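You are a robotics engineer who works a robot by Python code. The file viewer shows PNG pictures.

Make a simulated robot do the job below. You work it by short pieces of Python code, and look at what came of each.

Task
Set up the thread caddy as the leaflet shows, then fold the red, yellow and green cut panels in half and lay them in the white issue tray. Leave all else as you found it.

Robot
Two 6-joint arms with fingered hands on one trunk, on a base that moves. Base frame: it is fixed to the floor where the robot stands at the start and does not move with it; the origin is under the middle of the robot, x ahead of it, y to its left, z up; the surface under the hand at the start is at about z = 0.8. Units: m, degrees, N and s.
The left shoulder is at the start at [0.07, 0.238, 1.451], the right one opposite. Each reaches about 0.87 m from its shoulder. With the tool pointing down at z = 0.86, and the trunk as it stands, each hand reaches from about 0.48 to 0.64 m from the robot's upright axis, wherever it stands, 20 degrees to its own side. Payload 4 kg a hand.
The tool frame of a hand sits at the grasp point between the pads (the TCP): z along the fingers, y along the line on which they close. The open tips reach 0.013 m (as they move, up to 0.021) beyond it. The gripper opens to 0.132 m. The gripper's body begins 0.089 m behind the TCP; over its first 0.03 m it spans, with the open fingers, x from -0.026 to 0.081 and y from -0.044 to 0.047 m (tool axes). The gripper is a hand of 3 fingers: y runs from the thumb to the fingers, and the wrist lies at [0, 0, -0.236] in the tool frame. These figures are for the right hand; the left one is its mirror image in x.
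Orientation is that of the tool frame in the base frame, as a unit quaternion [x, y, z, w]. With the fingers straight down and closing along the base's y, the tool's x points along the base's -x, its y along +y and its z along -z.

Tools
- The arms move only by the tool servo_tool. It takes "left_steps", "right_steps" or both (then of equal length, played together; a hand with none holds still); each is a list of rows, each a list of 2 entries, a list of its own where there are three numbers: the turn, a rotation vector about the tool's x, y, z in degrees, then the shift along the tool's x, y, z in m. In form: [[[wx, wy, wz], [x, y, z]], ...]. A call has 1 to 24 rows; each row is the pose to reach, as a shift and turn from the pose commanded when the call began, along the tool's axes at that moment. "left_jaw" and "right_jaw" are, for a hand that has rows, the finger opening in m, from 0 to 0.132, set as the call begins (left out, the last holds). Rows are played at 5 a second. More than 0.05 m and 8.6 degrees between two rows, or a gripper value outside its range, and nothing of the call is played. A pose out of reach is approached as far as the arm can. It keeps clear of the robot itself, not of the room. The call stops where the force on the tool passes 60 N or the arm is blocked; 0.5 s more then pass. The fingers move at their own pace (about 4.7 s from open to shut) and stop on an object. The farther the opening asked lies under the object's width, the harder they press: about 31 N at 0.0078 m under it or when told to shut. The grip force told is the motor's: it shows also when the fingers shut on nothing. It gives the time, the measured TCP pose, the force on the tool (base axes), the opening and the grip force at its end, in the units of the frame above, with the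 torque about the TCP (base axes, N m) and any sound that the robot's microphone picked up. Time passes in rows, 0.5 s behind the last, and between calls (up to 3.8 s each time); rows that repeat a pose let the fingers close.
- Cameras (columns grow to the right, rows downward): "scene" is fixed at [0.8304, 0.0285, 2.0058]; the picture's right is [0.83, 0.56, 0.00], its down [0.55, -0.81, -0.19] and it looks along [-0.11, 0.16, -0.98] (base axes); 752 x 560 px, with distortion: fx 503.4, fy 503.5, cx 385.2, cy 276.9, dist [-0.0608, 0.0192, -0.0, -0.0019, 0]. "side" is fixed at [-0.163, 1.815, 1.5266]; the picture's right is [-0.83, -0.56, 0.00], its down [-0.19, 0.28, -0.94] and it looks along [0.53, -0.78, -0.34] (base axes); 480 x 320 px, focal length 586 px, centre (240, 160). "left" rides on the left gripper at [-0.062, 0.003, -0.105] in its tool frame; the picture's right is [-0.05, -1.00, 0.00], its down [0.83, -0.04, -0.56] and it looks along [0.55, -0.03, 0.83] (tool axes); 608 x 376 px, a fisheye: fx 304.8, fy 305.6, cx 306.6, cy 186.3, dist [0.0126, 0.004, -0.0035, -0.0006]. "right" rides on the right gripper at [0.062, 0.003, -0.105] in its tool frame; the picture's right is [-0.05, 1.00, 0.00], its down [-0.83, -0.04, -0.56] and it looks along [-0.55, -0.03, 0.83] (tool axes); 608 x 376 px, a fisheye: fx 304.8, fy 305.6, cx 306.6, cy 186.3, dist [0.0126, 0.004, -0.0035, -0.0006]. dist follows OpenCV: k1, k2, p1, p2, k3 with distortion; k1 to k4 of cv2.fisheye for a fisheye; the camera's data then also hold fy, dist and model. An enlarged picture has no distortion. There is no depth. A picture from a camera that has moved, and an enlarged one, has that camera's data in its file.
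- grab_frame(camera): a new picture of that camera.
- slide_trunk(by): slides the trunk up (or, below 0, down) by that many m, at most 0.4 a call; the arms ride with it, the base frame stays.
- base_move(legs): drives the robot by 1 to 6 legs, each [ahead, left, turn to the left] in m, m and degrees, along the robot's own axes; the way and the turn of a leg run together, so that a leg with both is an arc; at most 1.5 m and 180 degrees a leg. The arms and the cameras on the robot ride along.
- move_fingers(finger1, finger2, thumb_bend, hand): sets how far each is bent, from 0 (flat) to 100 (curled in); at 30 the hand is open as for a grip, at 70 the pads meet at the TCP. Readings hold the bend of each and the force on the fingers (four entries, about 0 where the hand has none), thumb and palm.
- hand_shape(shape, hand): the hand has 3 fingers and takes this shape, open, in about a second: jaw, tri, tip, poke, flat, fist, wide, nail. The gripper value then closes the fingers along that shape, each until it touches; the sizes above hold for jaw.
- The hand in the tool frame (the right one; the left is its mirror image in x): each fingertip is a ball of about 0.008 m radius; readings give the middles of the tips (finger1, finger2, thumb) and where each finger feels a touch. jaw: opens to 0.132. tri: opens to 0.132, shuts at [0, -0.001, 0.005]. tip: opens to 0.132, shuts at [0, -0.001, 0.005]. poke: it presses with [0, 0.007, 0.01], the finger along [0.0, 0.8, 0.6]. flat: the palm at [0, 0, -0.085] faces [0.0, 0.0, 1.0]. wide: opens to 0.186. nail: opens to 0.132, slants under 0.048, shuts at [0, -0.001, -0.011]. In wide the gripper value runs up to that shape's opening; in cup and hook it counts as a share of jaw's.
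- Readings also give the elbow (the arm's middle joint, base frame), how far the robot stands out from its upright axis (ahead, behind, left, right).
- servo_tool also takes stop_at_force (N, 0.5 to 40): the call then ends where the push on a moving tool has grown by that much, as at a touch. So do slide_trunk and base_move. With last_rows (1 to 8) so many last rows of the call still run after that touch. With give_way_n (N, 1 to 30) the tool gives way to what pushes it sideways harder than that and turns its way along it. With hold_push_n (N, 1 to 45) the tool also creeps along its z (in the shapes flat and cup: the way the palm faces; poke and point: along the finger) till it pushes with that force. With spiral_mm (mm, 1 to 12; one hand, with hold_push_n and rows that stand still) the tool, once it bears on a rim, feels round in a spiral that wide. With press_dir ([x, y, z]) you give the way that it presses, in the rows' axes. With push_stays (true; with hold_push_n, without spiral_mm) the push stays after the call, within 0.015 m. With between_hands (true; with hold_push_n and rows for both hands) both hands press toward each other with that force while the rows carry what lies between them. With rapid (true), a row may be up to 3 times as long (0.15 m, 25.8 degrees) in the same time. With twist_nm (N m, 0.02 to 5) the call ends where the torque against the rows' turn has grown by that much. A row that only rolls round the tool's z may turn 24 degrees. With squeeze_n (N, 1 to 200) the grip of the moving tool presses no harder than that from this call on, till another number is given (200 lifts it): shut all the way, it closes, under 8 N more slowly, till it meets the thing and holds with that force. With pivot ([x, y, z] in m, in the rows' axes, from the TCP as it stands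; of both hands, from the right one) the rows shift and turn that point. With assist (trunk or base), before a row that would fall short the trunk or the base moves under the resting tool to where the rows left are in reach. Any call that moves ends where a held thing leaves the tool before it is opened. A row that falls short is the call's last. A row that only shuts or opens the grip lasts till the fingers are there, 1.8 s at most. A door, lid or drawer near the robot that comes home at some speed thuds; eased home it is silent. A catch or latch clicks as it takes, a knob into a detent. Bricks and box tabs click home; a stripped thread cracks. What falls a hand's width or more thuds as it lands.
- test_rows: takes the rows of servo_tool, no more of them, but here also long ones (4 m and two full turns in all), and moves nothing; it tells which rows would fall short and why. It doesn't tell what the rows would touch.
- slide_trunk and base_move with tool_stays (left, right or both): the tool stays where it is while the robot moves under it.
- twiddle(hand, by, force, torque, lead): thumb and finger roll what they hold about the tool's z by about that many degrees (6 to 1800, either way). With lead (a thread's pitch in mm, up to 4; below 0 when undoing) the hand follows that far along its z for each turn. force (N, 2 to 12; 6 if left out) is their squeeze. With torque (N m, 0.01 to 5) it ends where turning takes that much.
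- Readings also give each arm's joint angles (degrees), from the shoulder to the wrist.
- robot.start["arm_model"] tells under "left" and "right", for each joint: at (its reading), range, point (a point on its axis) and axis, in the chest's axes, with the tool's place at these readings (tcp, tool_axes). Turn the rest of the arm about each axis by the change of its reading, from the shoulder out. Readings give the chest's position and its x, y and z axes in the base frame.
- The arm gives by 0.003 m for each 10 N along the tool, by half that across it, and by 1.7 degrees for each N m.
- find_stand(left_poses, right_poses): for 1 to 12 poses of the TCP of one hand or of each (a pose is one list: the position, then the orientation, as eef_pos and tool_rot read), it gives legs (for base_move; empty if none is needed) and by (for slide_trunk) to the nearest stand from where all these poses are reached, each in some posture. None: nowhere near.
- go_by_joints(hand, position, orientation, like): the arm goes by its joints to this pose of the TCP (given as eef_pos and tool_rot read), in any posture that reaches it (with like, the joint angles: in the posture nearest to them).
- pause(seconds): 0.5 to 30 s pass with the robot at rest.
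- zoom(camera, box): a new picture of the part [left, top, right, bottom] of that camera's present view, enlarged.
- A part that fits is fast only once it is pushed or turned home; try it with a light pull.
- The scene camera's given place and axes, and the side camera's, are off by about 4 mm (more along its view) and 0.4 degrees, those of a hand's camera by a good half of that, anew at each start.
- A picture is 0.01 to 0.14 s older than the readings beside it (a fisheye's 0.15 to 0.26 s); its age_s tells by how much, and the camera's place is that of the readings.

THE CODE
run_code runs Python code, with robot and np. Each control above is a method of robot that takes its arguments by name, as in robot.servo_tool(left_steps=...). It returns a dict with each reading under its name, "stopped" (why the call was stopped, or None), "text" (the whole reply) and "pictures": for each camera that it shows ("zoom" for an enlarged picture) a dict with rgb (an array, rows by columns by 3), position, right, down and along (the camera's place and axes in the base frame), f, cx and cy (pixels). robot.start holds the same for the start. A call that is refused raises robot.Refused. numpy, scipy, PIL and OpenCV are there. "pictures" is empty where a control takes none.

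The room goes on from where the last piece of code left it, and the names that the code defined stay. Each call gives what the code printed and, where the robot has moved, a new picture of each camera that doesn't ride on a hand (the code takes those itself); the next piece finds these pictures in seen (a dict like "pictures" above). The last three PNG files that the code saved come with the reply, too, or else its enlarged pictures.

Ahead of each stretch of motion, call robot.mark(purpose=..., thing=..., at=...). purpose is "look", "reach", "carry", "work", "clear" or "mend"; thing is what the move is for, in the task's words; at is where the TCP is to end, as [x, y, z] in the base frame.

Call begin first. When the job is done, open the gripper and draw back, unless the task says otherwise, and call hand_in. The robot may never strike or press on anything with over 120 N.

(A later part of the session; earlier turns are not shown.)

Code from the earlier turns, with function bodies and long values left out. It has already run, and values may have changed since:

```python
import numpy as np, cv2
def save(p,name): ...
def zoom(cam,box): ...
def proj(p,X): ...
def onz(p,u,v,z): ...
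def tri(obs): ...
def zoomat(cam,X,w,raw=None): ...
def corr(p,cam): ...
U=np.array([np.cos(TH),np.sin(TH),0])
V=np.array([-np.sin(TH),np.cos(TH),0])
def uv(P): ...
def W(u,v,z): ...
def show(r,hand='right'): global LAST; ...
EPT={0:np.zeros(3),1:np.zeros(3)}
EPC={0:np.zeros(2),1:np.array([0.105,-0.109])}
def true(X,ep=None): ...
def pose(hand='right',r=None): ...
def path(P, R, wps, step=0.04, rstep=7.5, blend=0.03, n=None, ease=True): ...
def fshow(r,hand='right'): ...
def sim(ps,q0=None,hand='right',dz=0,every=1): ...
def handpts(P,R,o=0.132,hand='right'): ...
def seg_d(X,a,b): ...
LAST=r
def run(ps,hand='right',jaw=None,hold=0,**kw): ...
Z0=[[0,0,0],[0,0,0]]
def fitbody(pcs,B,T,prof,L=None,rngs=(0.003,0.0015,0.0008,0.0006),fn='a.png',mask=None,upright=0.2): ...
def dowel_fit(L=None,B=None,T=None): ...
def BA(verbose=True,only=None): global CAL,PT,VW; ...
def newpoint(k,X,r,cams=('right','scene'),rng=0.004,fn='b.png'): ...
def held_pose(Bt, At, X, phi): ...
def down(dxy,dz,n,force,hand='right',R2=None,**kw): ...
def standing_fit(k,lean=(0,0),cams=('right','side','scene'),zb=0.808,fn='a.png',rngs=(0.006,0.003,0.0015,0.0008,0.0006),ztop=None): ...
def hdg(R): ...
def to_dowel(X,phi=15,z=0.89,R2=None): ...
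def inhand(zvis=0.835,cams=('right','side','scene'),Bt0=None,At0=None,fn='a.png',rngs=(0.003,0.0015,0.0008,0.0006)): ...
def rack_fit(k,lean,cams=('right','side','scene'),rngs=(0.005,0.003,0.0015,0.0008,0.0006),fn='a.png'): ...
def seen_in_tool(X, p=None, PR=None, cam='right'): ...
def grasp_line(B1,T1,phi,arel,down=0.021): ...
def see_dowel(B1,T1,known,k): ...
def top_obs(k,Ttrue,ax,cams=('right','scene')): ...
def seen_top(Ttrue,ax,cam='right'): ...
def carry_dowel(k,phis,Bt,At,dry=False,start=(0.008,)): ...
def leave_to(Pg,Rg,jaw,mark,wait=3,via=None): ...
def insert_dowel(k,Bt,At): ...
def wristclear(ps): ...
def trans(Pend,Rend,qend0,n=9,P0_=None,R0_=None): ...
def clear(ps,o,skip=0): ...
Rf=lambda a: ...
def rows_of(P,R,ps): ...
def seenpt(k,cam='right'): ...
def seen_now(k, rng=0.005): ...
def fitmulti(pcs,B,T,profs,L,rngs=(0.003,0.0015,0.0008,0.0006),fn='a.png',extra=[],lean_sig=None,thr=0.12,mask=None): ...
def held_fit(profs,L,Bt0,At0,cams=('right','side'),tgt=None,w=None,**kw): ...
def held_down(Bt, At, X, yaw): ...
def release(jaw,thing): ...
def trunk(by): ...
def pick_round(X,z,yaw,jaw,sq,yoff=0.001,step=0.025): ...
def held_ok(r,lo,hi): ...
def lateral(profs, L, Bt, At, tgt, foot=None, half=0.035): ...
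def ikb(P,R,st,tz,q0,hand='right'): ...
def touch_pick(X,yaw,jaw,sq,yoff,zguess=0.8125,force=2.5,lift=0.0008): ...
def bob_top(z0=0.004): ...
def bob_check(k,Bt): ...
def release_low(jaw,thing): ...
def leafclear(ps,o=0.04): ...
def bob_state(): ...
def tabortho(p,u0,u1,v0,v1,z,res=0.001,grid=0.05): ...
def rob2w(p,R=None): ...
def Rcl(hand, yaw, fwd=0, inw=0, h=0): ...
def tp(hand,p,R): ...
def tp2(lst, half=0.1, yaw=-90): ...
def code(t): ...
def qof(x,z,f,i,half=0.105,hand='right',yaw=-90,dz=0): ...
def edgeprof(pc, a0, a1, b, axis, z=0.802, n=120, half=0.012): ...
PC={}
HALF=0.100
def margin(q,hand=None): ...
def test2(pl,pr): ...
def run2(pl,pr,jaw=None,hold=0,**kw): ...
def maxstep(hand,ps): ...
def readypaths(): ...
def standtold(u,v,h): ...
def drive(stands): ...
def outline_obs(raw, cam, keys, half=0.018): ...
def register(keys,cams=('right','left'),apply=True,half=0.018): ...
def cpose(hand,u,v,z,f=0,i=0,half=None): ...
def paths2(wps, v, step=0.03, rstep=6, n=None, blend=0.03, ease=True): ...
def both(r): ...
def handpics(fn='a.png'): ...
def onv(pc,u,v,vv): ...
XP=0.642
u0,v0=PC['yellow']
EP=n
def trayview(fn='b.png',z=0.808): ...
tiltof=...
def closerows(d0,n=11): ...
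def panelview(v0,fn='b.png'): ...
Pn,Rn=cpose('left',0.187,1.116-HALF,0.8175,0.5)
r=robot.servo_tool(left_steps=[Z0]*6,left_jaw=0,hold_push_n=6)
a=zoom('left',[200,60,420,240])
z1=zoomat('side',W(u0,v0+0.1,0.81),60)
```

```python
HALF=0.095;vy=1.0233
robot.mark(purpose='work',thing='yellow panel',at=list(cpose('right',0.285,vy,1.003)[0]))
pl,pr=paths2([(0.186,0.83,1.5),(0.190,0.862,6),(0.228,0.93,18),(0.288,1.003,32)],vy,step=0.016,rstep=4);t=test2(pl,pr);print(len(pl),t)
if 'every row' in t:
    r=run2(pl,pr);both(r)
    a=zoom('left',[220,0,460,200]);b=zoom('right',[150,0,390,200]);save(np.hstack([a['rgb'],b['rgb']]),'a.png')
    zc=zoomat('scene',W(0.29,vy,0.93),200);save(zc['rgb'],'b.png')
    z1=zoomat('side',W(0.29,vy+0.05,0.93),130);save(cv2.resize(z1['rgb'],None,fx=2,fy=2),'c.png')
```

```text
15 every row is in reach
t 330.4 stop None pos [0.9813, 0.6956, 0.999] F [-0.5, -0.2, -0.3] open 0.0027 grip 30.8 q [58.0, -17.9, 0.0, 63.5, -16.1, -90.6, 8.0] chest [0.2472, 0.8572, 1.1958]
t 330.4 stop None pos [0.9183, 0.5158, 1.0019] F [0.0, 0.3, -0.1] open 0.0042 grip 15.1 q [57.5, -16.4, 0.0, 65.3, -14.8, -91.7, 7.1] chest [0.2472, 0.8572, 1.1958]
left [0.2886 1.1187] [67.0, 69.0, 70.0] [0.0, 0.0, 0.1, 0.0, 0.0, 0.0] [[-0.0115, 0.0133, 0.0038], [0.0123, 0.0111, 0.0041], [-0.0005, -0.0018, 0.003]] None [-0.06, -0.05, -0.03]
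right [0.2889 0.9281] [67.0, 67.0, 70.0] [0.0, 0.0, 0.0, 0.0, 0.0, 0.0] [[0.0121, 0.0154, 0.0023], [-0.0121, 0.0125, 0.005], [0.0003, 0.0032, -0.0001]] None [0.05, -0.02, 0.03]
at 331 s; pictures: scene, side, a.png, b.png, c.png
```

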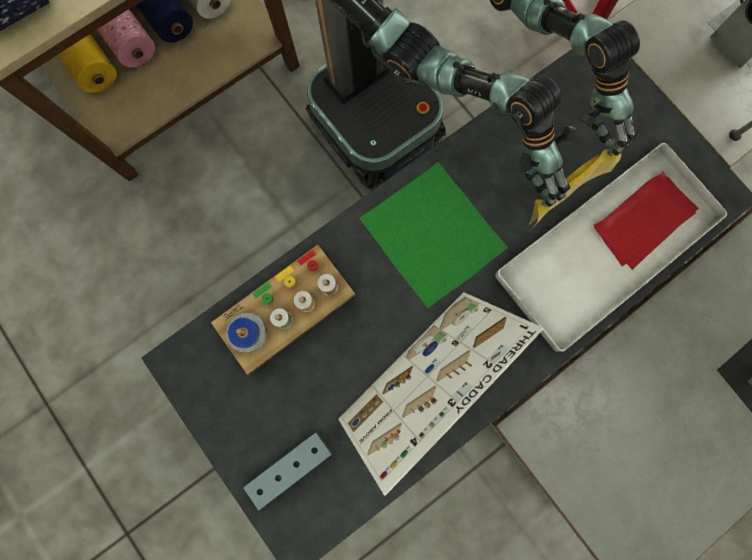

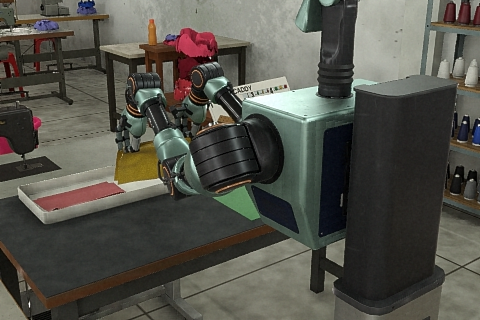

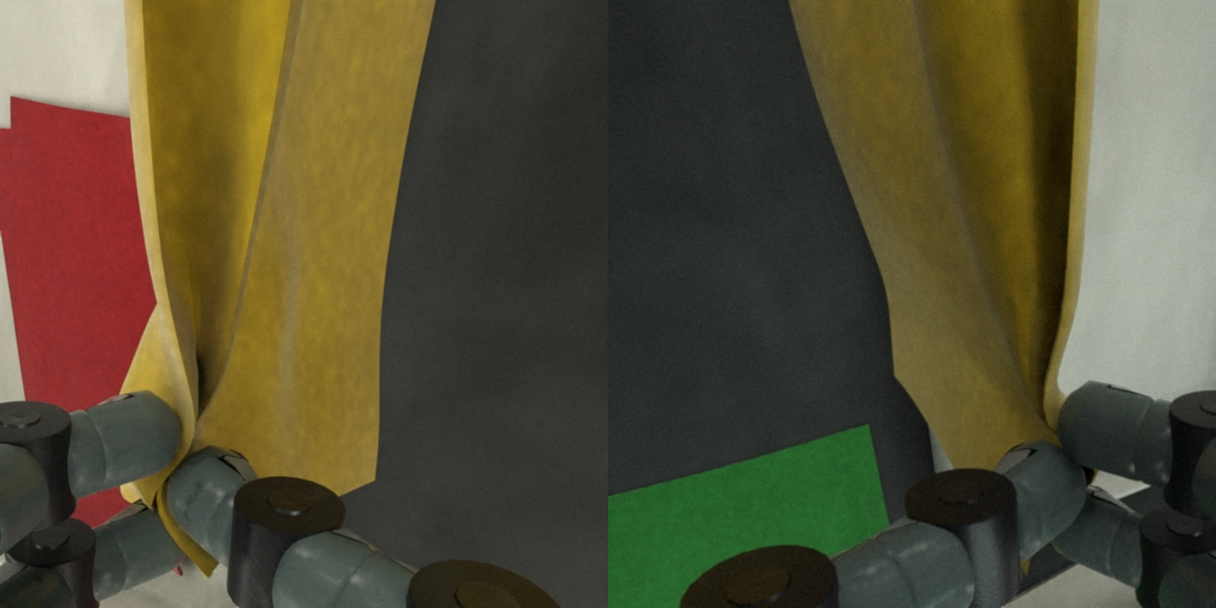

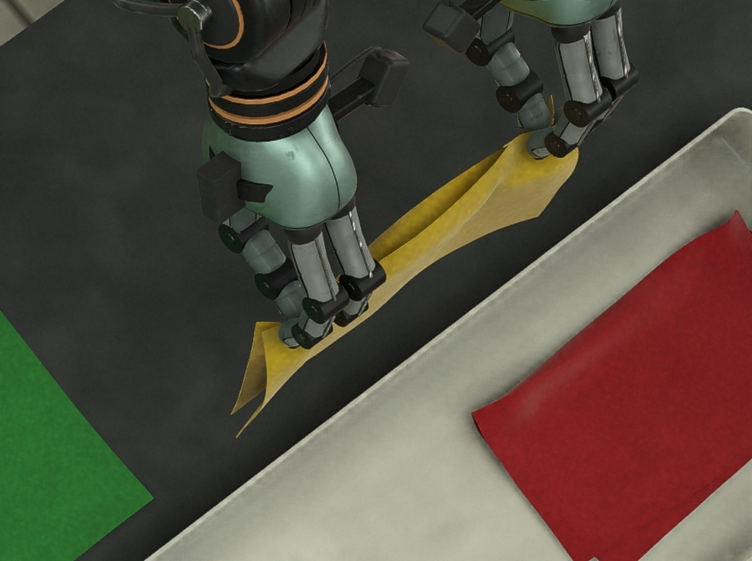

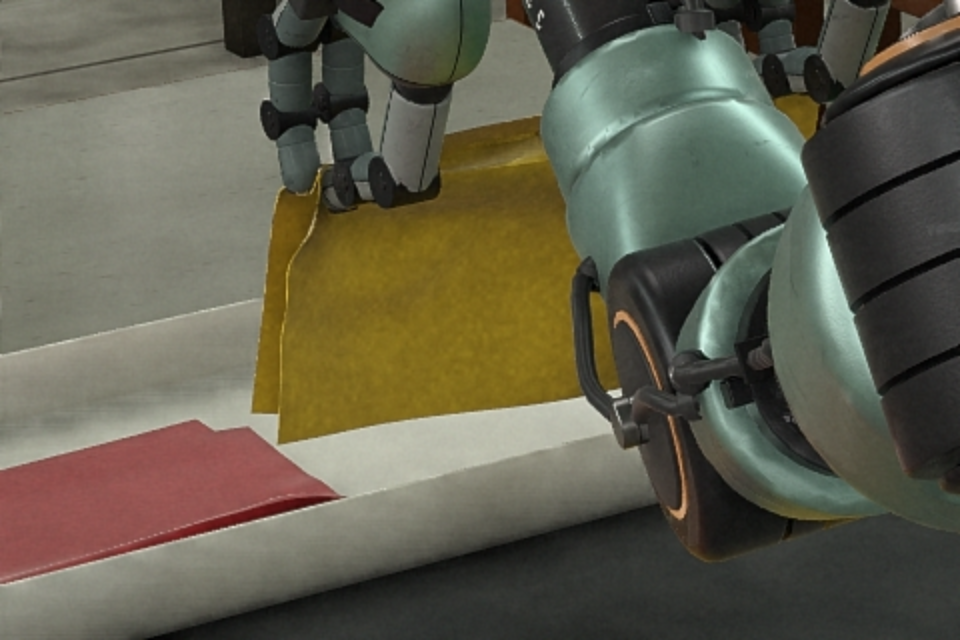

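```python
pcs=corr(z1,'side');pcc=corr(zc,'scene')
print('far-left corner',tri([(pcs,253/2,412/2),(pcc,540,216)]));X=tri([(pcs,253/2,412/2),(pcc,540,216)])[0];print(uv(X))
for vv in(1.14,1.15,1.16): print('near-left',onv(pcs,279/2,443/2,vv))
for vv in(0.89,0.90): print('right corners',onv(pcc,231,413,vv),onv(pcc,237,436,vv))
VY=1.062
robot.mark(purpose='carry',thing='yellow panel',at=list(cpose('right',0.43,VY,0.83)[0]))
r=drive([(-0.258,VY,0)])
n=EP+1;EPT[n]=EPT[EP].copy();EPC[n]=EPC[EP].copy();EP=n
both(r);print(uv(true(np.r_[LAST['robot x, y, heading'][:2],0])))
def tipsview(X,w,fn):
    z1=zoomat('scene',X,w);pc=corr(z1,'scene');im=z1['rgb'].copy()
    for h in('left','right'):
        P,R=pose(h)
        for t_ in LAST[h+'_fingertips']:
            u,v=proj(pc,true(P+R@np.array(t_)));cv2.circle(im,(int(round(u)),int(round(v))),2,(0,255,255),-1)
    save(im,fn);return pc
pcc=tipsview(W(0.48,VY,0.92),200,'b.png')
z1=zoomat('side',W(0.48,VY+0.05,0.90),130);save(cv2.resize(z1['rgb'],None,fx=2,fy=2),'c.png')
```

```text
far-left corner (array([1.0254, 0.7045, 0.8962]), [0.00024018949737794298, 0.00024018949737813214])
[0.3344 1.1507]
near-left [0.3353 1.14   0.8801]
near-left [0.3134 1.15   0.8896]
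near-left [0.2916 1.16   0.8991]
right corners [0.3165 0.89   0.9411] [0.3291 0.89   0.9254]
right corners [0.3153 0.9    0.9169] [0.3282 0.9    0.9009]
[[ 0.202  0.036 -0.196]] to [  0.4469   0.8237 -19.3961]
t 333.9 stop None pos [1.1189, 0.479, 1.0019] F [0.2, 0.6, 0.0] open 0.0042 grip 15.6 q [57.5, -16.4, 0.0, 65.3, -14.8, -91.6, 7.2] chest [0.4494, 0.8241, 1.1958]
[0.4479, 0.8272, -19.6]
left [0.4907 1.1511] [67.0, 69.0, 70.0] [0.1, 0.0, 0.0, 0.1, 0.0, 0.0] [[-0.0115, 0.0133, 0.0038], [0.0123, 0.0111, 0.0041], [-0.0005, -0.0018, 0.003]] None [-0.03, -0.09, 0.0]
right [0.4903 0.9601] [67.0, 67.0, 70.0] [0.0, 0.1, 0.0, 0.0, 0.1, 0.0] [[0.0121, 0.0154, 0.0023], [-0.0121, 0.0125, 0.005], [0.0003, 0.0032, -0.0001]] None [0.05, 0.01, 0.01]
[-0.2583  1.0657]
at 335 s; pictures: scene, side, b.png, c.png
```

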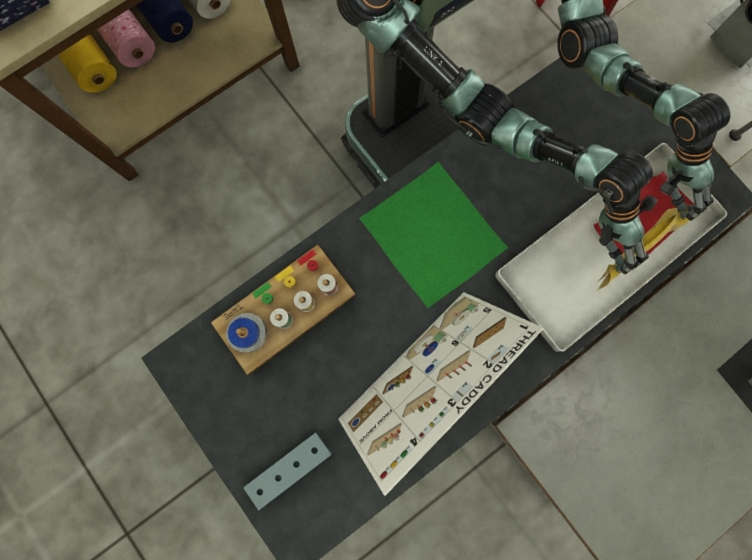

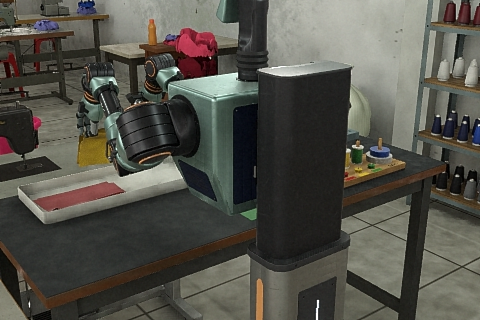

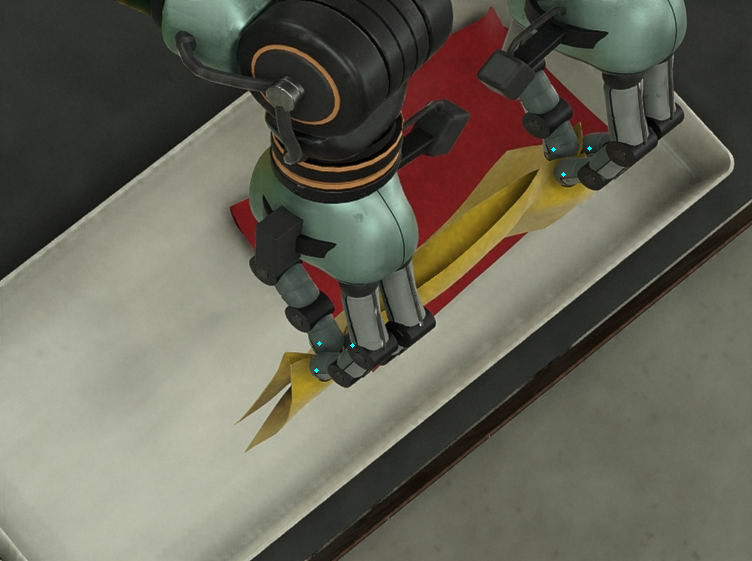

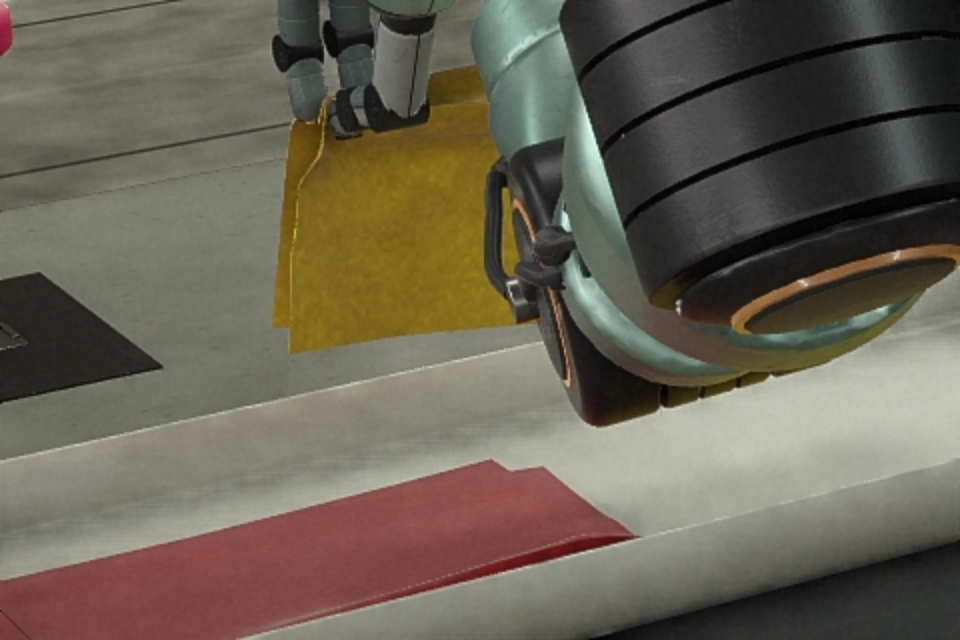

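```python
LAY=[(0.528,0.965,38),(0.530,0.917,37),(0.505,0.898,33),(0.463,0.864,24),(0.430,0.836,18)]
pl,pr=paths2(LAY,1.060,step=0.015,rstep=4,blend=0.02);t=test2(pl,pr);print(len(pl),t)
sim(pr,every=4);sim(pl,hand='left',every=4)
if 'every row' in t and len(pl)<=24:
    robot.mark(purpose='carry',thing='yellow panel',at=list(pr[-1][0]))
    r=run2(pl,pr);both(r)
    handpics()
    z1=zoomat('scene',W(0.48,VY,0.82),200);save(z1['rgb'],'b.png')
    z1=zoomat('side',W(0.47,VY+0.08,0.83),110);save(cv2.resize(z1['rgb'],None,fx=2,fy=2),'c.png')
```

```text
17 every row is in reach
0 [1.124 0.478 0.997] [ 58. -16.  63. -15. -89.   8.] m 7 
4 [1.156 0.471 0.952] [ 56. -15.  55. -15. -74.   9.] m 8 
8 [1.14  0.477 0.902] [ 53. -15.  54. -15. -74.   9.] m 8 
12 [1.098 0.492 0.867] [ 49. -16.  58. -15. -83.   8.] m 7 
16 [1.064 0.504 0.836] [ 45. -16.  60. -14. -88.   8.] m 7 
0 [1.188 0.658 0.995] [ 58. -17.  61. -16. -88.   8.] m 6 
4 [1.22 0.65 0.95] [ 57. -16.  54. -16. -74.  10.] m 7 
8 [1.202 0.656 0.902] [ 53. -16.  54. -16. -74.  10.] m 7 
12 [1.161 0.671 0.866] [ 49. -16.  57. -15. -83.   9.] m 7 
16 [1.127 0.683 0.836] [ 45. -17.  60. -15. -88.   8.] m 6 
t 339.4 stop None pos [1.127, 0.6832, 0.8356] F [-0.5, -0.8, -0.6] open 0.0027 grip 30.8 q [44.7, -17.0, 0.0, 61.3, -15.5, -88.8, 8.1] chest [0.4494, 0.8242, 1.1958]
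t 339.4 stop None pos [1.0636, 0.5036, 0.8356] F [0.4, 0.8, -0.1] open 0.0019 grip 15.6 q [44.4, -16.5, 0.0, 61.9, -14.9, -89.0, 7.5] chest [0.4494, 0.8242, 1.1958]
left [0.4301 1.1554] [67.0, 69.0, 70.0] [0.0, 0.0, 0.0, 0.0, 0.0, 0.0] [[-0.0115, 0.0133, 0.0038], [0.0126, 0.0101, 0.0038], [-0.0005, -0.0018, 0.003]] None [0.01, -0.08, 0.0]
right [0.43   0.9649] [66.0, 67.0, 70.0] [0.0, 0.0, 0.0, 0.1, 0.1, 0.0] [[0.0117, 0.0156, 0.0029], [-0.0121, 0.0125, 0.005], [-0.0009, 0.005, 0.0017]] None [-0.01, 0.04, -0.02]
at 340 s; pictures: scene, side, a.png, b.png, c.png
```

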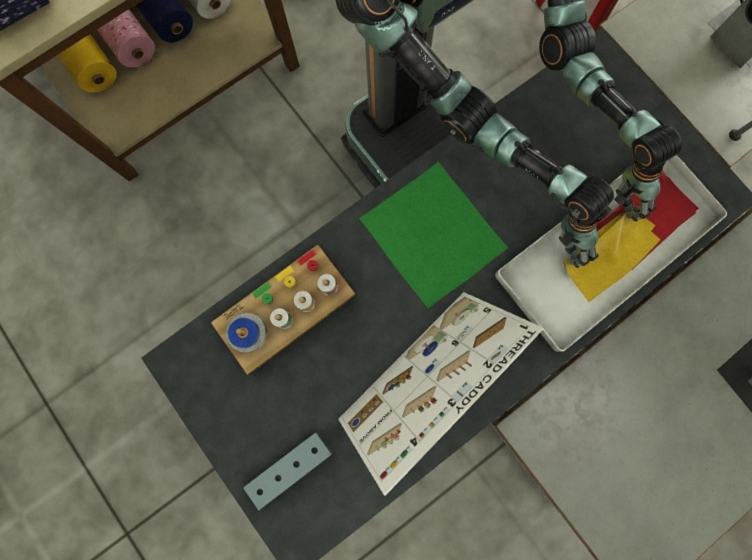

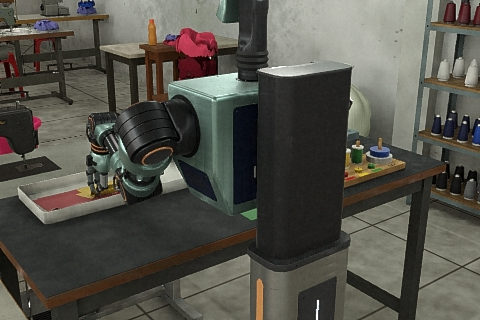

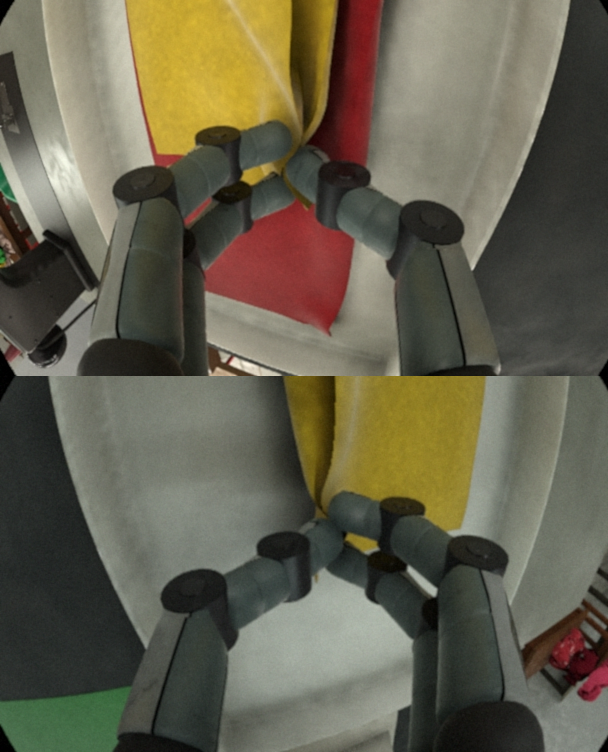

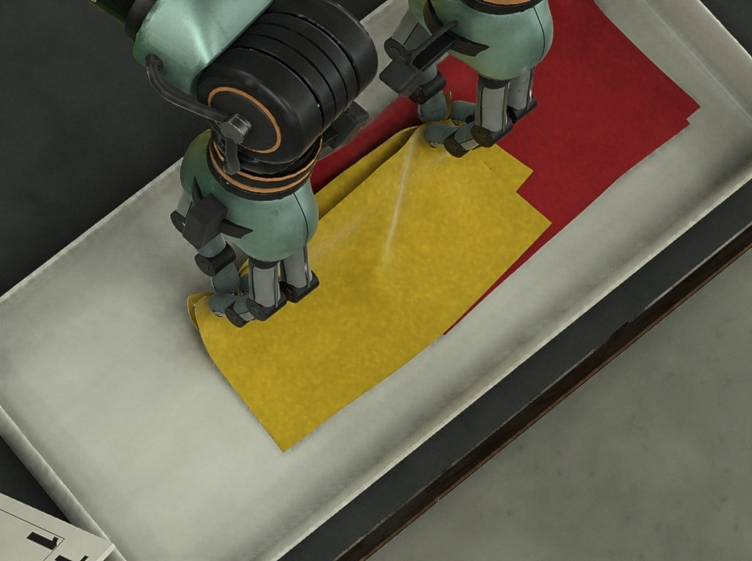

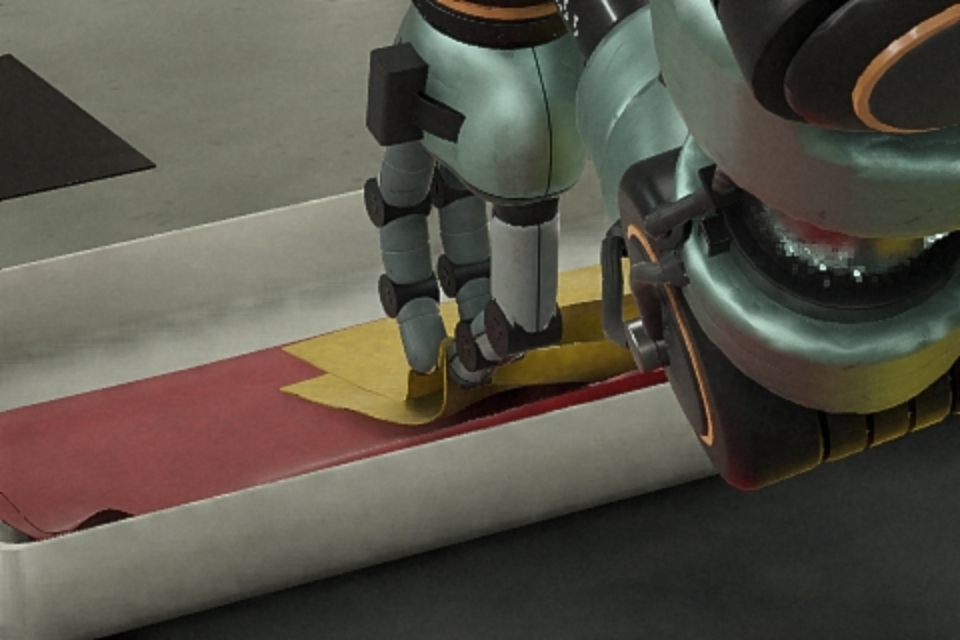

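```python
robot.mark(purpose='clear',thing='yellow panel',at=list(cpose('right',0.415,1.06,0.89)[0]))
r=robot.servo_tool(left_steps=[Z0],right_steps=[Z0],left_jaw=0.026,right_jaw=0.026);show(r,'left');show(r);both(r)
a=zoom('left',[160,40,460,240]);b=zoom('right',[160,40,460,240]);save(np.vstack([a['rgb'],b['rgb']]),'a.png')
z1=zoomat('scene',W(0.48,VY,0.82),200);save(z1['rgb'],'b.png')
z1=zoomat('side',W(0.45,VY+0.1,0.83),70);save(cv2.resize(z1['rgb'],None,fx=2,fy=2),'c.png')
```

```text
t 341.4 stop None pos [1.1271, 0.6835, 0.8356] F [0.0, -0.1, -0.2] open 0.0274 grip 0.0 q [44.7, -17.0, 0.0, 61.3, -15.5, -88.8, 8.1] chest [0.4494, 0.8242, 1.1958]
   > left_mean force: [-0.15, -0.33, -0.27]
   > right_mean force: [0.32, 0.35, 0.01]
t 341.4 stop None pos [1.0638, 0.5033, 0.8359] F [0.3, 0.0, -0.1] open 0.0262 grip 0.0 q [44.5, -16.5, 0.0, 61.9, -14.9, -89.0, 7.5] chest [0.4494, 0.8242, 1.1958]
   > left_mean force: [-0.15, -0.33, -0.27]
   > right_mean force: [0.32, 0.35, 0.01]
left [0.4301 1.1557] [62.0, 62.0, 62.0] [0.1, 0.0, 0.0, 0.0, 0.0, 0.0] [[-0.0122, 0.0207, 0.0047], [0.0118, 0.0213, 0.0049], [0.0004, -0.0227, 0.0038]] None [0.0, -0.01, -0.01]
right [0.4303 0.9647] [62.0, 62.0, 62.0] [0.0, 0.0, 0.1, 0.0, 0.0, 0.0] [[0.012, 0.0204, 0.0048], [-0.0116, 0.0212, 0.0048], [0.0003, -0.0229, 0.0048]] None [0.01, 0.06, -0.01]
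at 341 s; pictures: scene, side, a.png, b.png, c.png
```

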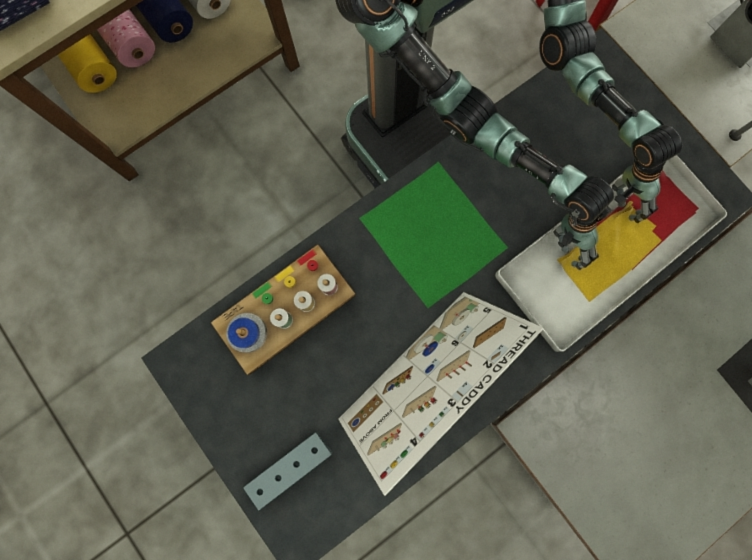

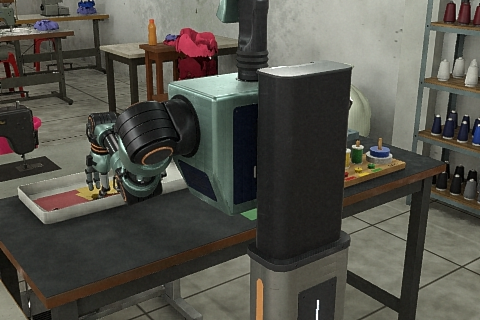

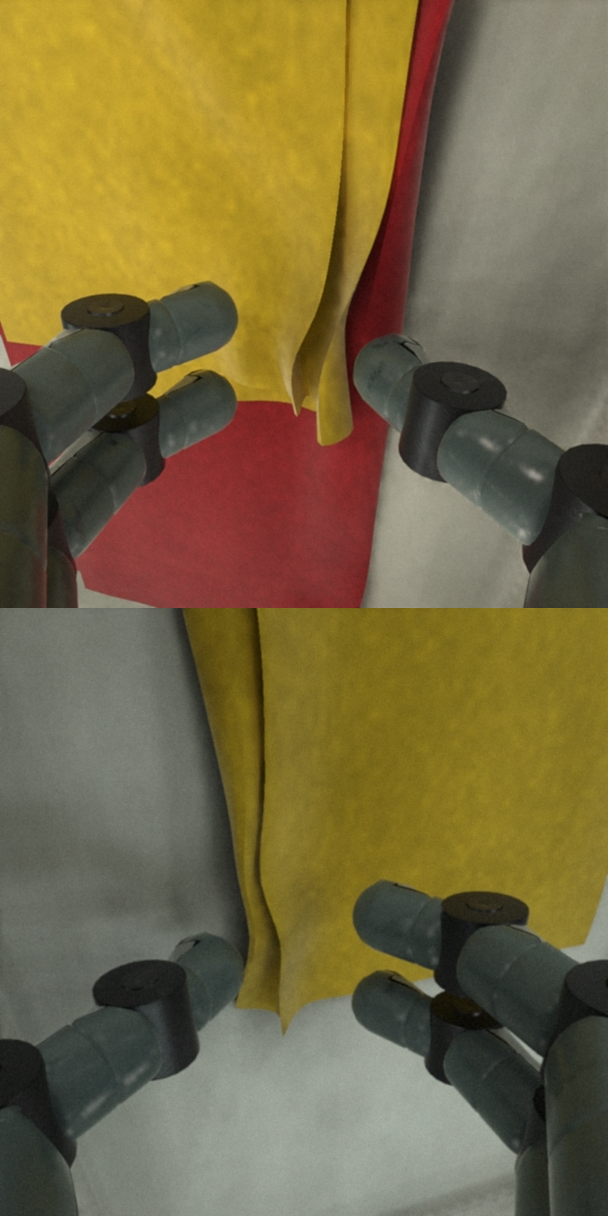

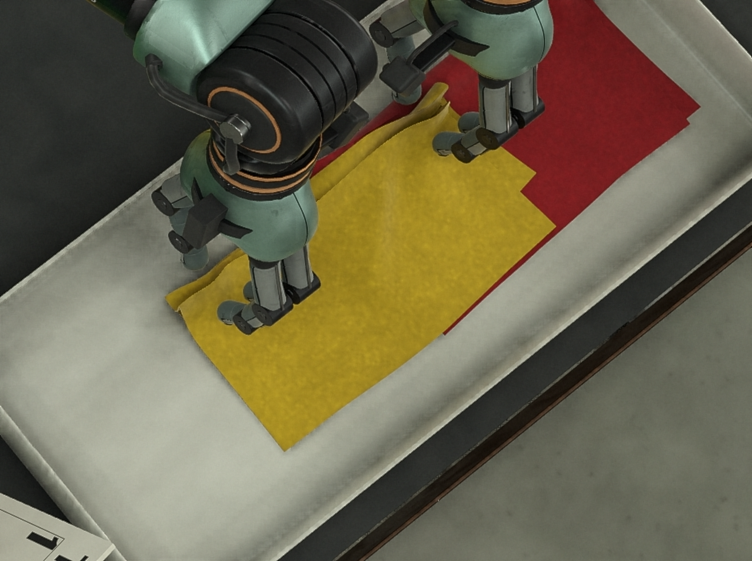

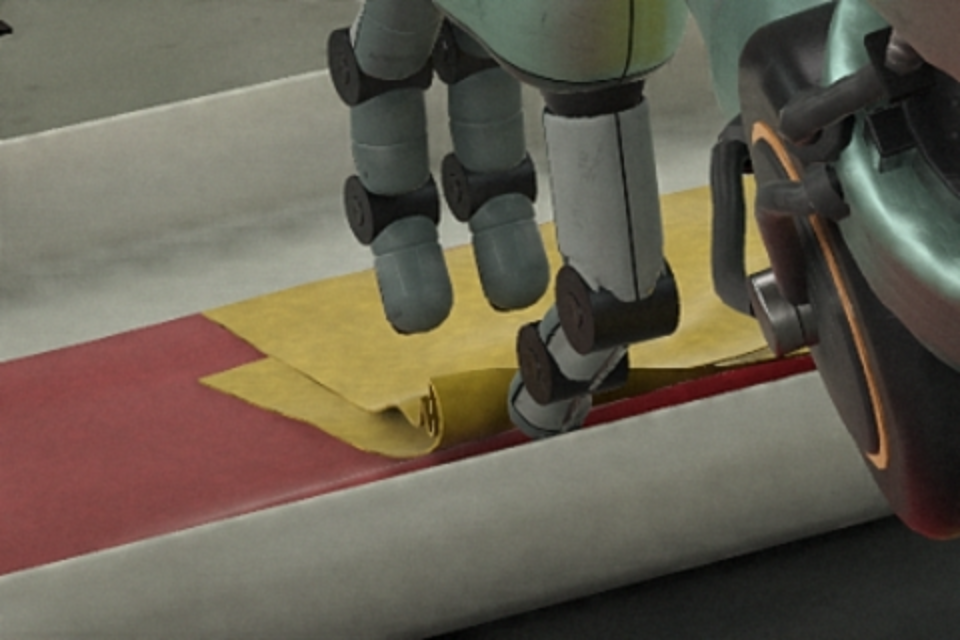

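```python
HALF=0.096
pl,pr=paths2([(0.426,0.855,16),(0.418,0.887,12)],1.062,n=5);t=test2(pl,pr);print(t)
if 'every row' in t:
    r=run2(pl,pr,jaw=0.055);both(r)
    z1=zoomat('scene',W(0.48,VY,0.82),200);save(z1['rgb'],'c.png')
    u0,v0=PC['green']
    robot.mark(purpose='reach',thing='green panel',at=list(cpose('right',u0,v0,0.815)[0]))
    # clearance of the right hand to the leaflet along the drive
    LL0,LL1=np.array([0.885,0.29,0.80]),np.array([1.035,0.26,1.067]);print(uv(LL0),uv(LL1))
    P,R=pose('right');b0=uv(true(np.r_[LAST['robot x, y, heading'][:2],0]));b1=np.array([u0-XP,v0])
    for k in np.linspace(0,1,6):
        d=(b1-b0)*k;H_=true(handpts(P+d[0]*U+d[1]*V,R,0.055));uvz=np.array([np.r_[uv(h),h[2]] for h in H_])
        print(round(k,1),np.round(uv(true(P))+d,3),'umax',uvz[:,0].max().round(3),'vmin',uvz[:,1].min().round(3),'d',seg_d(H_,LL0,LL1).min().round(3))
```

```text
every row is in reach
t 342.8 stop None pos [1.1168, 0.6899, 0.8874] F [0.1, -0.1, -0.2] open 0.0543 grip 0.0 q [50.8, -16.6, 0.0, 61.3, -13.1, -100.8, 8.1] chest [0.4497, 0.8242, 1.1958]
t 342.8 stop None pos [1.0532, 0.5087, 0.8872] F [0.4, 0.1, -0.1] open 0.0547 grip 0.0 q [51.1, -16.3, 0.0, 60.9, -12.7, -100.9, 8.2] chest [0.4497, 0.8242, 1.1958]
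left [0.4183 1.1583] [54.0, 54.0, 54.0] [0.0, 0.1, 0.1, 0.0, 0.1, 0.0] [[-0.0118, 0.035, 0.0049], [0.0121, 0.0354, 0.0047], [-0.0002, -0.035, 0.0045]] None [0.02, 0.01, 0.01]
right [0.4185 0.9662] [53.0, 53.0, 53.0] [0.1, 0.0, 0.0, 0.0, 0.0, 0.0] [[0.0119, 0.0358, 0.0054], [-0.0118, 0.0354, 0.0046], [0.0003, -0.0362, 0.0045]] None [0.0, 0.06, -0.01]
[0.3351 0.713 ] [0.4868 0.733 ]
0.0 [0.418 0.966] umax 0.474 vmin 0.905 d 0.192
0.2 [0.378 0.902] umax 0.435 vmin 0.84 d 0.145
0.4 [0.338 0.837] umax 0.395 vmin 0.775 d 0.094
0.6 [0.298 0.773] umax 0.356 vmin 0.71 d 0.045
0.8 [0.258 0.708] umax 0.317 vmin 0.645 d 0.065
1.0 [0.218 0.643] umax 0.277 vmin 0.58 d 0.113
at 343 s; pictures: scene, side, c.png
```

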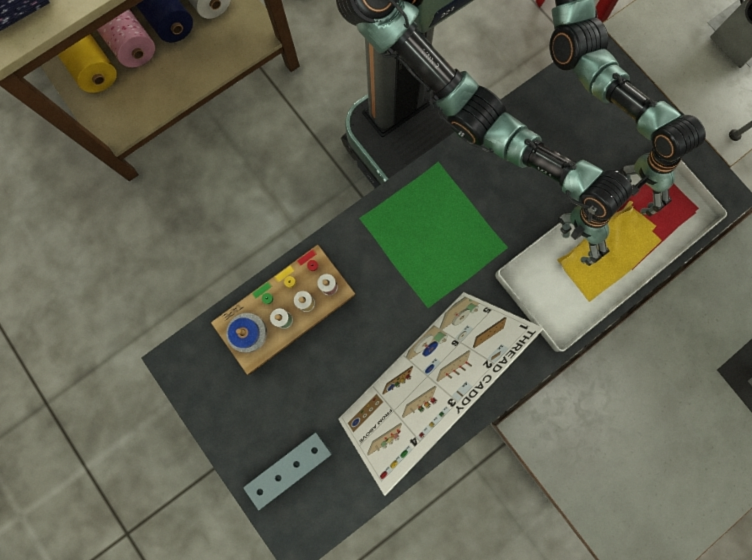

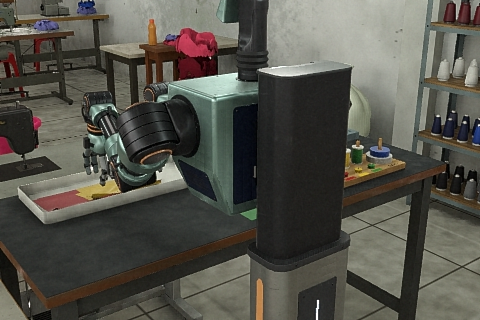

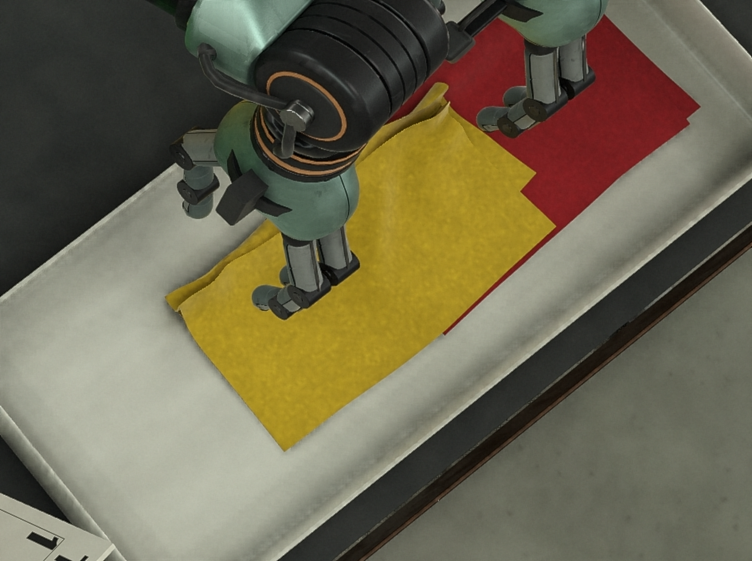

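```python
pcc=corr(z1,'scene')
for nm,(a,b),z in (('yl bottom',(536,173),0.811),('yl top',(555,227),0.811),('yr',(286,451),0.807),('fold r',(166,298),0.812),('fold l',(445,84),0.825),('rl a',(700,105),.807),('rl b',(689,124),.807)):
    print(nm,np.round(uv(onz(pcc,a,b,z)),4))
trayview()
zc=zoomat('scene',W(0.52,0.94,0.81),60);save(zc['rgb'],'a.png')
z2=zoomat('side',W(0.48,1.14,0.82),70);save(cv2.resize(z2['rgb'],None,fx=2,fy=2),'c.png')
```

```text
yl bottom [0.5083 1.1996]
yl top [0.5441 1.1839]
yr [0.5489 0.9386]
fold r [0.4212 0.9411]
fold l [0.4229 1.1843]
rl a [0.5416 1.3253]
rl b [0.547  1.3098]
at 343 s; pictures: b.png, a.png, c.png
```

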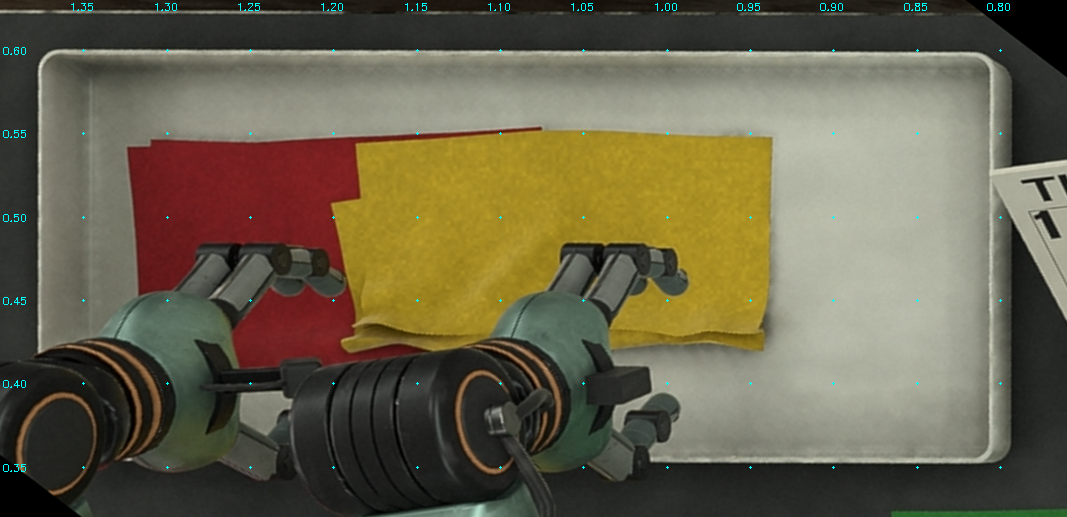

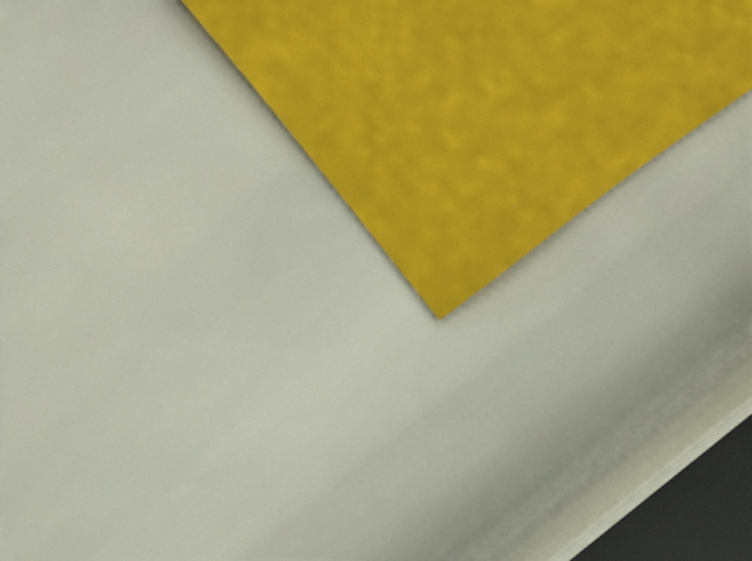

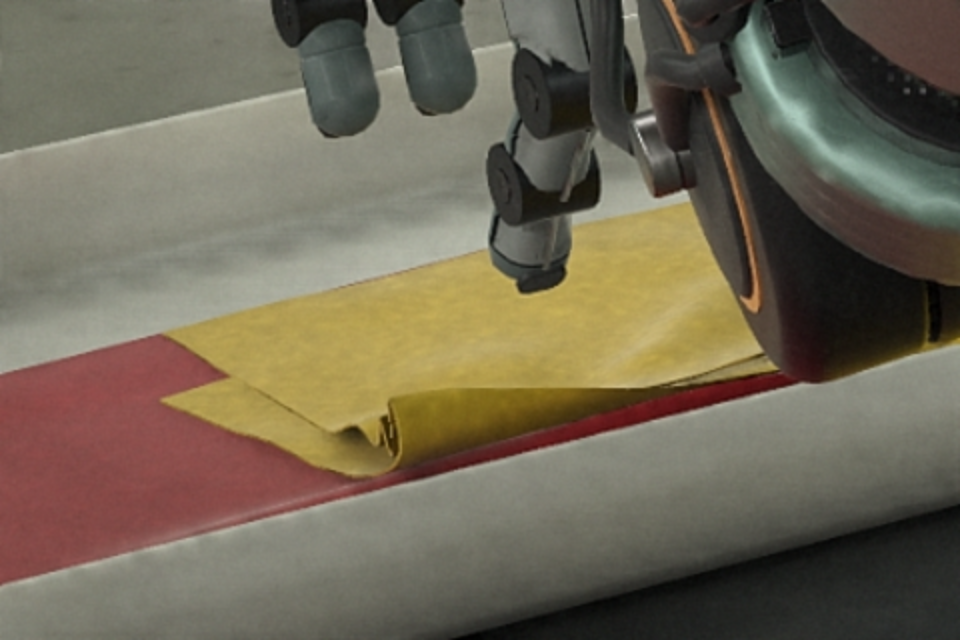

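```python
u0,v0=PC['green'];XP=0.638
robot.mark(purpose='reach',thing='green panel',at=list(cpose('right',u0,v0,0.815)[0]))
r=drive([(-0.41,0.93,0),(u0-XP,v0,0)])
n=EP+1;EPT[n]=EPT[EP].copy();EPC[n]=EPC[EP].copy();EP=n
raws=register(['green'],half=0.014)
save(np.vstack([raws['left']['rgb'],raws['right']['rgb']]),'a.png')
trayview()
```

```text
[[-0.151 -0.136  0.204]
 [-0.044 -0.187  0.   ]] to [  0.1557   0.5879 -19.3961]
t 346.0 stop None pos [0.7593, 0.2694, 0.8873] F [0.2, 0.0, 0.1] open 0.0547 grip 0.0 q [51.1, -16.3, 0.0, 60.9, -12.7, -100.9, 8.2] chest [0.1548, 0.5832, 1.1958]
[0.15, 0.5878, -19.4]
right {('green', 'near'): (10, -0.0), ('green', 'far'): (8, -0.5), ('green', 'right'): (20, 0.0)}
left {('green', 'near'): (7, -0.1), ('green', 'far'): (8, 0.6), ('green', 'left'): (23, -0.2)}
EPT [-0.0028  0.0068 -0.0112] hands [0.2203 0.8451] [0.2212 0.6531] base [-0.4593  0.7505] 0.04285265458596044
at 346 s; pictures: scene, side, a.png, b.png
```

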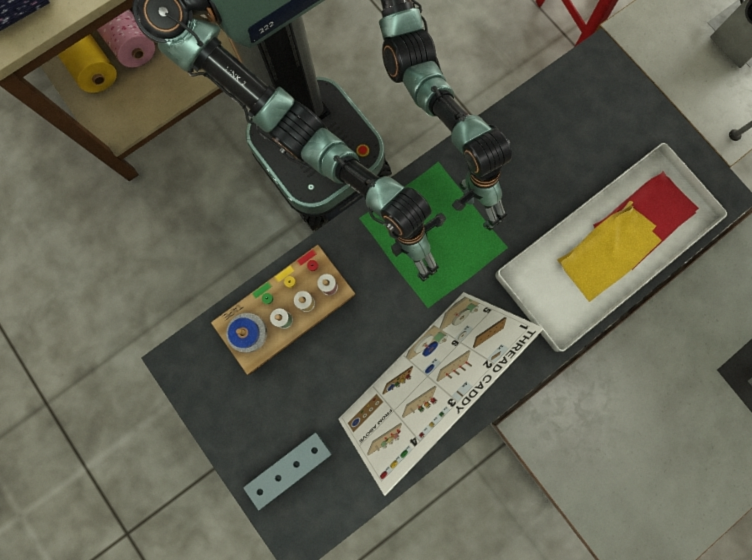

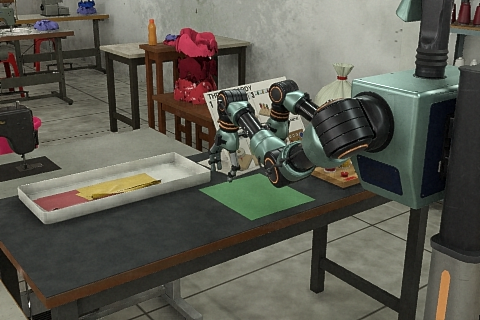

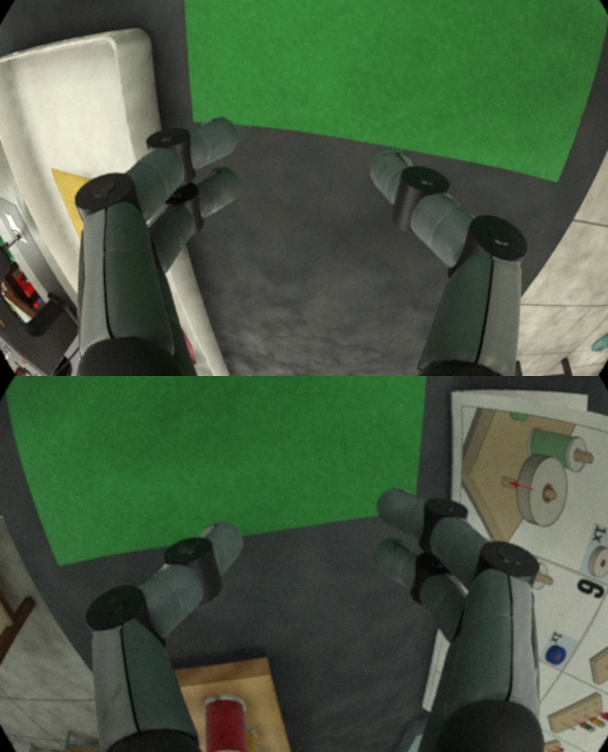

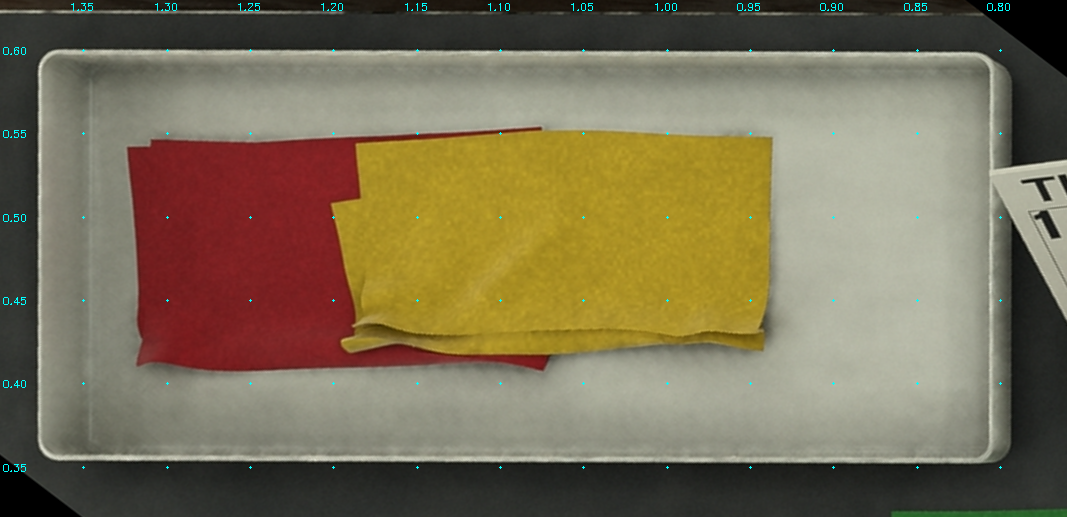

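```python
HALF=0.098
pl=path(*pose('left'),[cpose('left',u0+0.004,v0,0.845,4),cpose('left',u0,v0,0.818,0.25)],n=6)
pr=path(*pose('right'),[cpose('right',u0+0.004,v0,0.845,4),cpose('right',u0,v0,0.818,0.55)],n=6)
t=test2(pl,pr);print(t)
if 'every row' in t:
    r=run2(pl,pr,jaw=0.04);both(r)
    if min(pose('left')[0][2],pose('right')[0][2])>0.81:
        r=robot.servo_tool(left_steps=[Z0]*5,right_steps=[Z0]*5,hold_push_n=9);show(r,'left');show(r);both(r)
        print(tiltof('left'),tiltof('right'))
        raws=register(['green'],half=0.01,apply=False)
        save(np.vstack([raws['left']['rgb'],raws['right']['rgb']]),'a.png')
        z1=zoomat('side',W(u0,v0+0.1,0.81),60);save(cv2.resize(z1['rgb'],None,fx=2,fy=2),'c.png')
```

```text
every row is in reach
t 347.7 stop None pos [0.7873, 0.4596, 0.8181] F [0.0, 0.0, -0.1] open 0.0399 grip 0.1 q [50.6, -15.6, 0.0, 49.9, -10.3, -101.0, 10.2] chest [0.1554, 0.5838, 1.1958]
t 347.7 stop None pos [0.7217, 0.2746, 0.8176] F [0.0, 0.2, 0.1] open 0.0403 grip 0.1 q [49.3, -14.3, 0.0, 52.6, -9.4, -101.9, 9.0] chest [0.1554, 0.5838, 1.1958]
left [0.1843 0.8418] [58.0, 58.0, 58.0] [0.0, 0.0, 0.0, 0.0, 0.1, 0.0] [[-0.0127, 0.0278, 0.0051], [0.012, 0.0273, 0.005], [0.0009, -0.029, 0.0043]] None [0.01, 0.0, 0.0]
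right [0.184  0.6455] [58.0, 58.0, 58.0] [0.0, 0.0, 0.1, 0.0, 0.1, 0.0] [[0.012, 0.0282, 0.005], [-0.013, 0.0276, 0.0041], [0.0001, -0.029, 0.0041]] None [-0.02, 0.0, 0.0]
t 349.1 stop None pos [0.7872, 0.4593, 0.8147] F [-0.7, 0.5, 10.5] open 0.041 grip 0.1 q [51.0, -15.5, 0.0, 48.3, -10.0, -99.7, 10.4] chest [0.1527, 0.585, 1.1959]
   > left_mean force: [-0.06, 0.18, 6.82]
   > right_mean force: [-0.12, -0.14, 6.35]
t 349.1 stop None pos [0.7218, 0.2749, 0.8143] F [0.3, -0.1, 8.3] open 0.041 grip 0.1 q [49.5, -14.2, 0.0, 51.4, -9.3, -100.6, 9.1] chest [0.1527, 0.585, 1.1959]
   > left_mean force: [-0.06, 0.18, 6.82]
   > right_mean force: [-0.12, -0.14, 6.35]
left [0.1843 0.8415] [58.0, 58.0, 57.0] [0.0, 0.0, 0.0, 0.0, 0.0, 0.1] [[-0.0127, 0.0278, 0.0051], [0.012, 0.0273, 0.005], [0.0009, -0.029, 0.0043]] None [0.1, 0.17, 0.01]
right [0.184  0.6458] [58.0, 58.0, 57.0] [0.0, 0.1, 0.0, 0.0, 3.3, 0.0] [[0.012, 0.0282, 0.005], [-0.013, 0.0276, 0.0041], [0.0001, -0.029, 0.0041]] [None, None, [-0.0013, -0.0332, 0.0144]] [-0.06, 0.01, 0.01]
[0.48 0.08] [0.89 0.06]
right {('green', 'near'): (10, 0.4), ('green', 'far'): (10, -0.6), ('green', 'right'): (10, 0.4)}
left {('green', 'near'): (9, -0.1), ('green', 'far'): (10, 0.2), ('green', 'left'): (11, -0.7)}
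EPT [-0.0028  0.0068 -0.0112] hands [0.1843 0.8415] [0.184  0.6458] base [-0.4594  0.7504] 0.04285265458596044
at 349 s; pictures: scene, side, a.png, c.png
```

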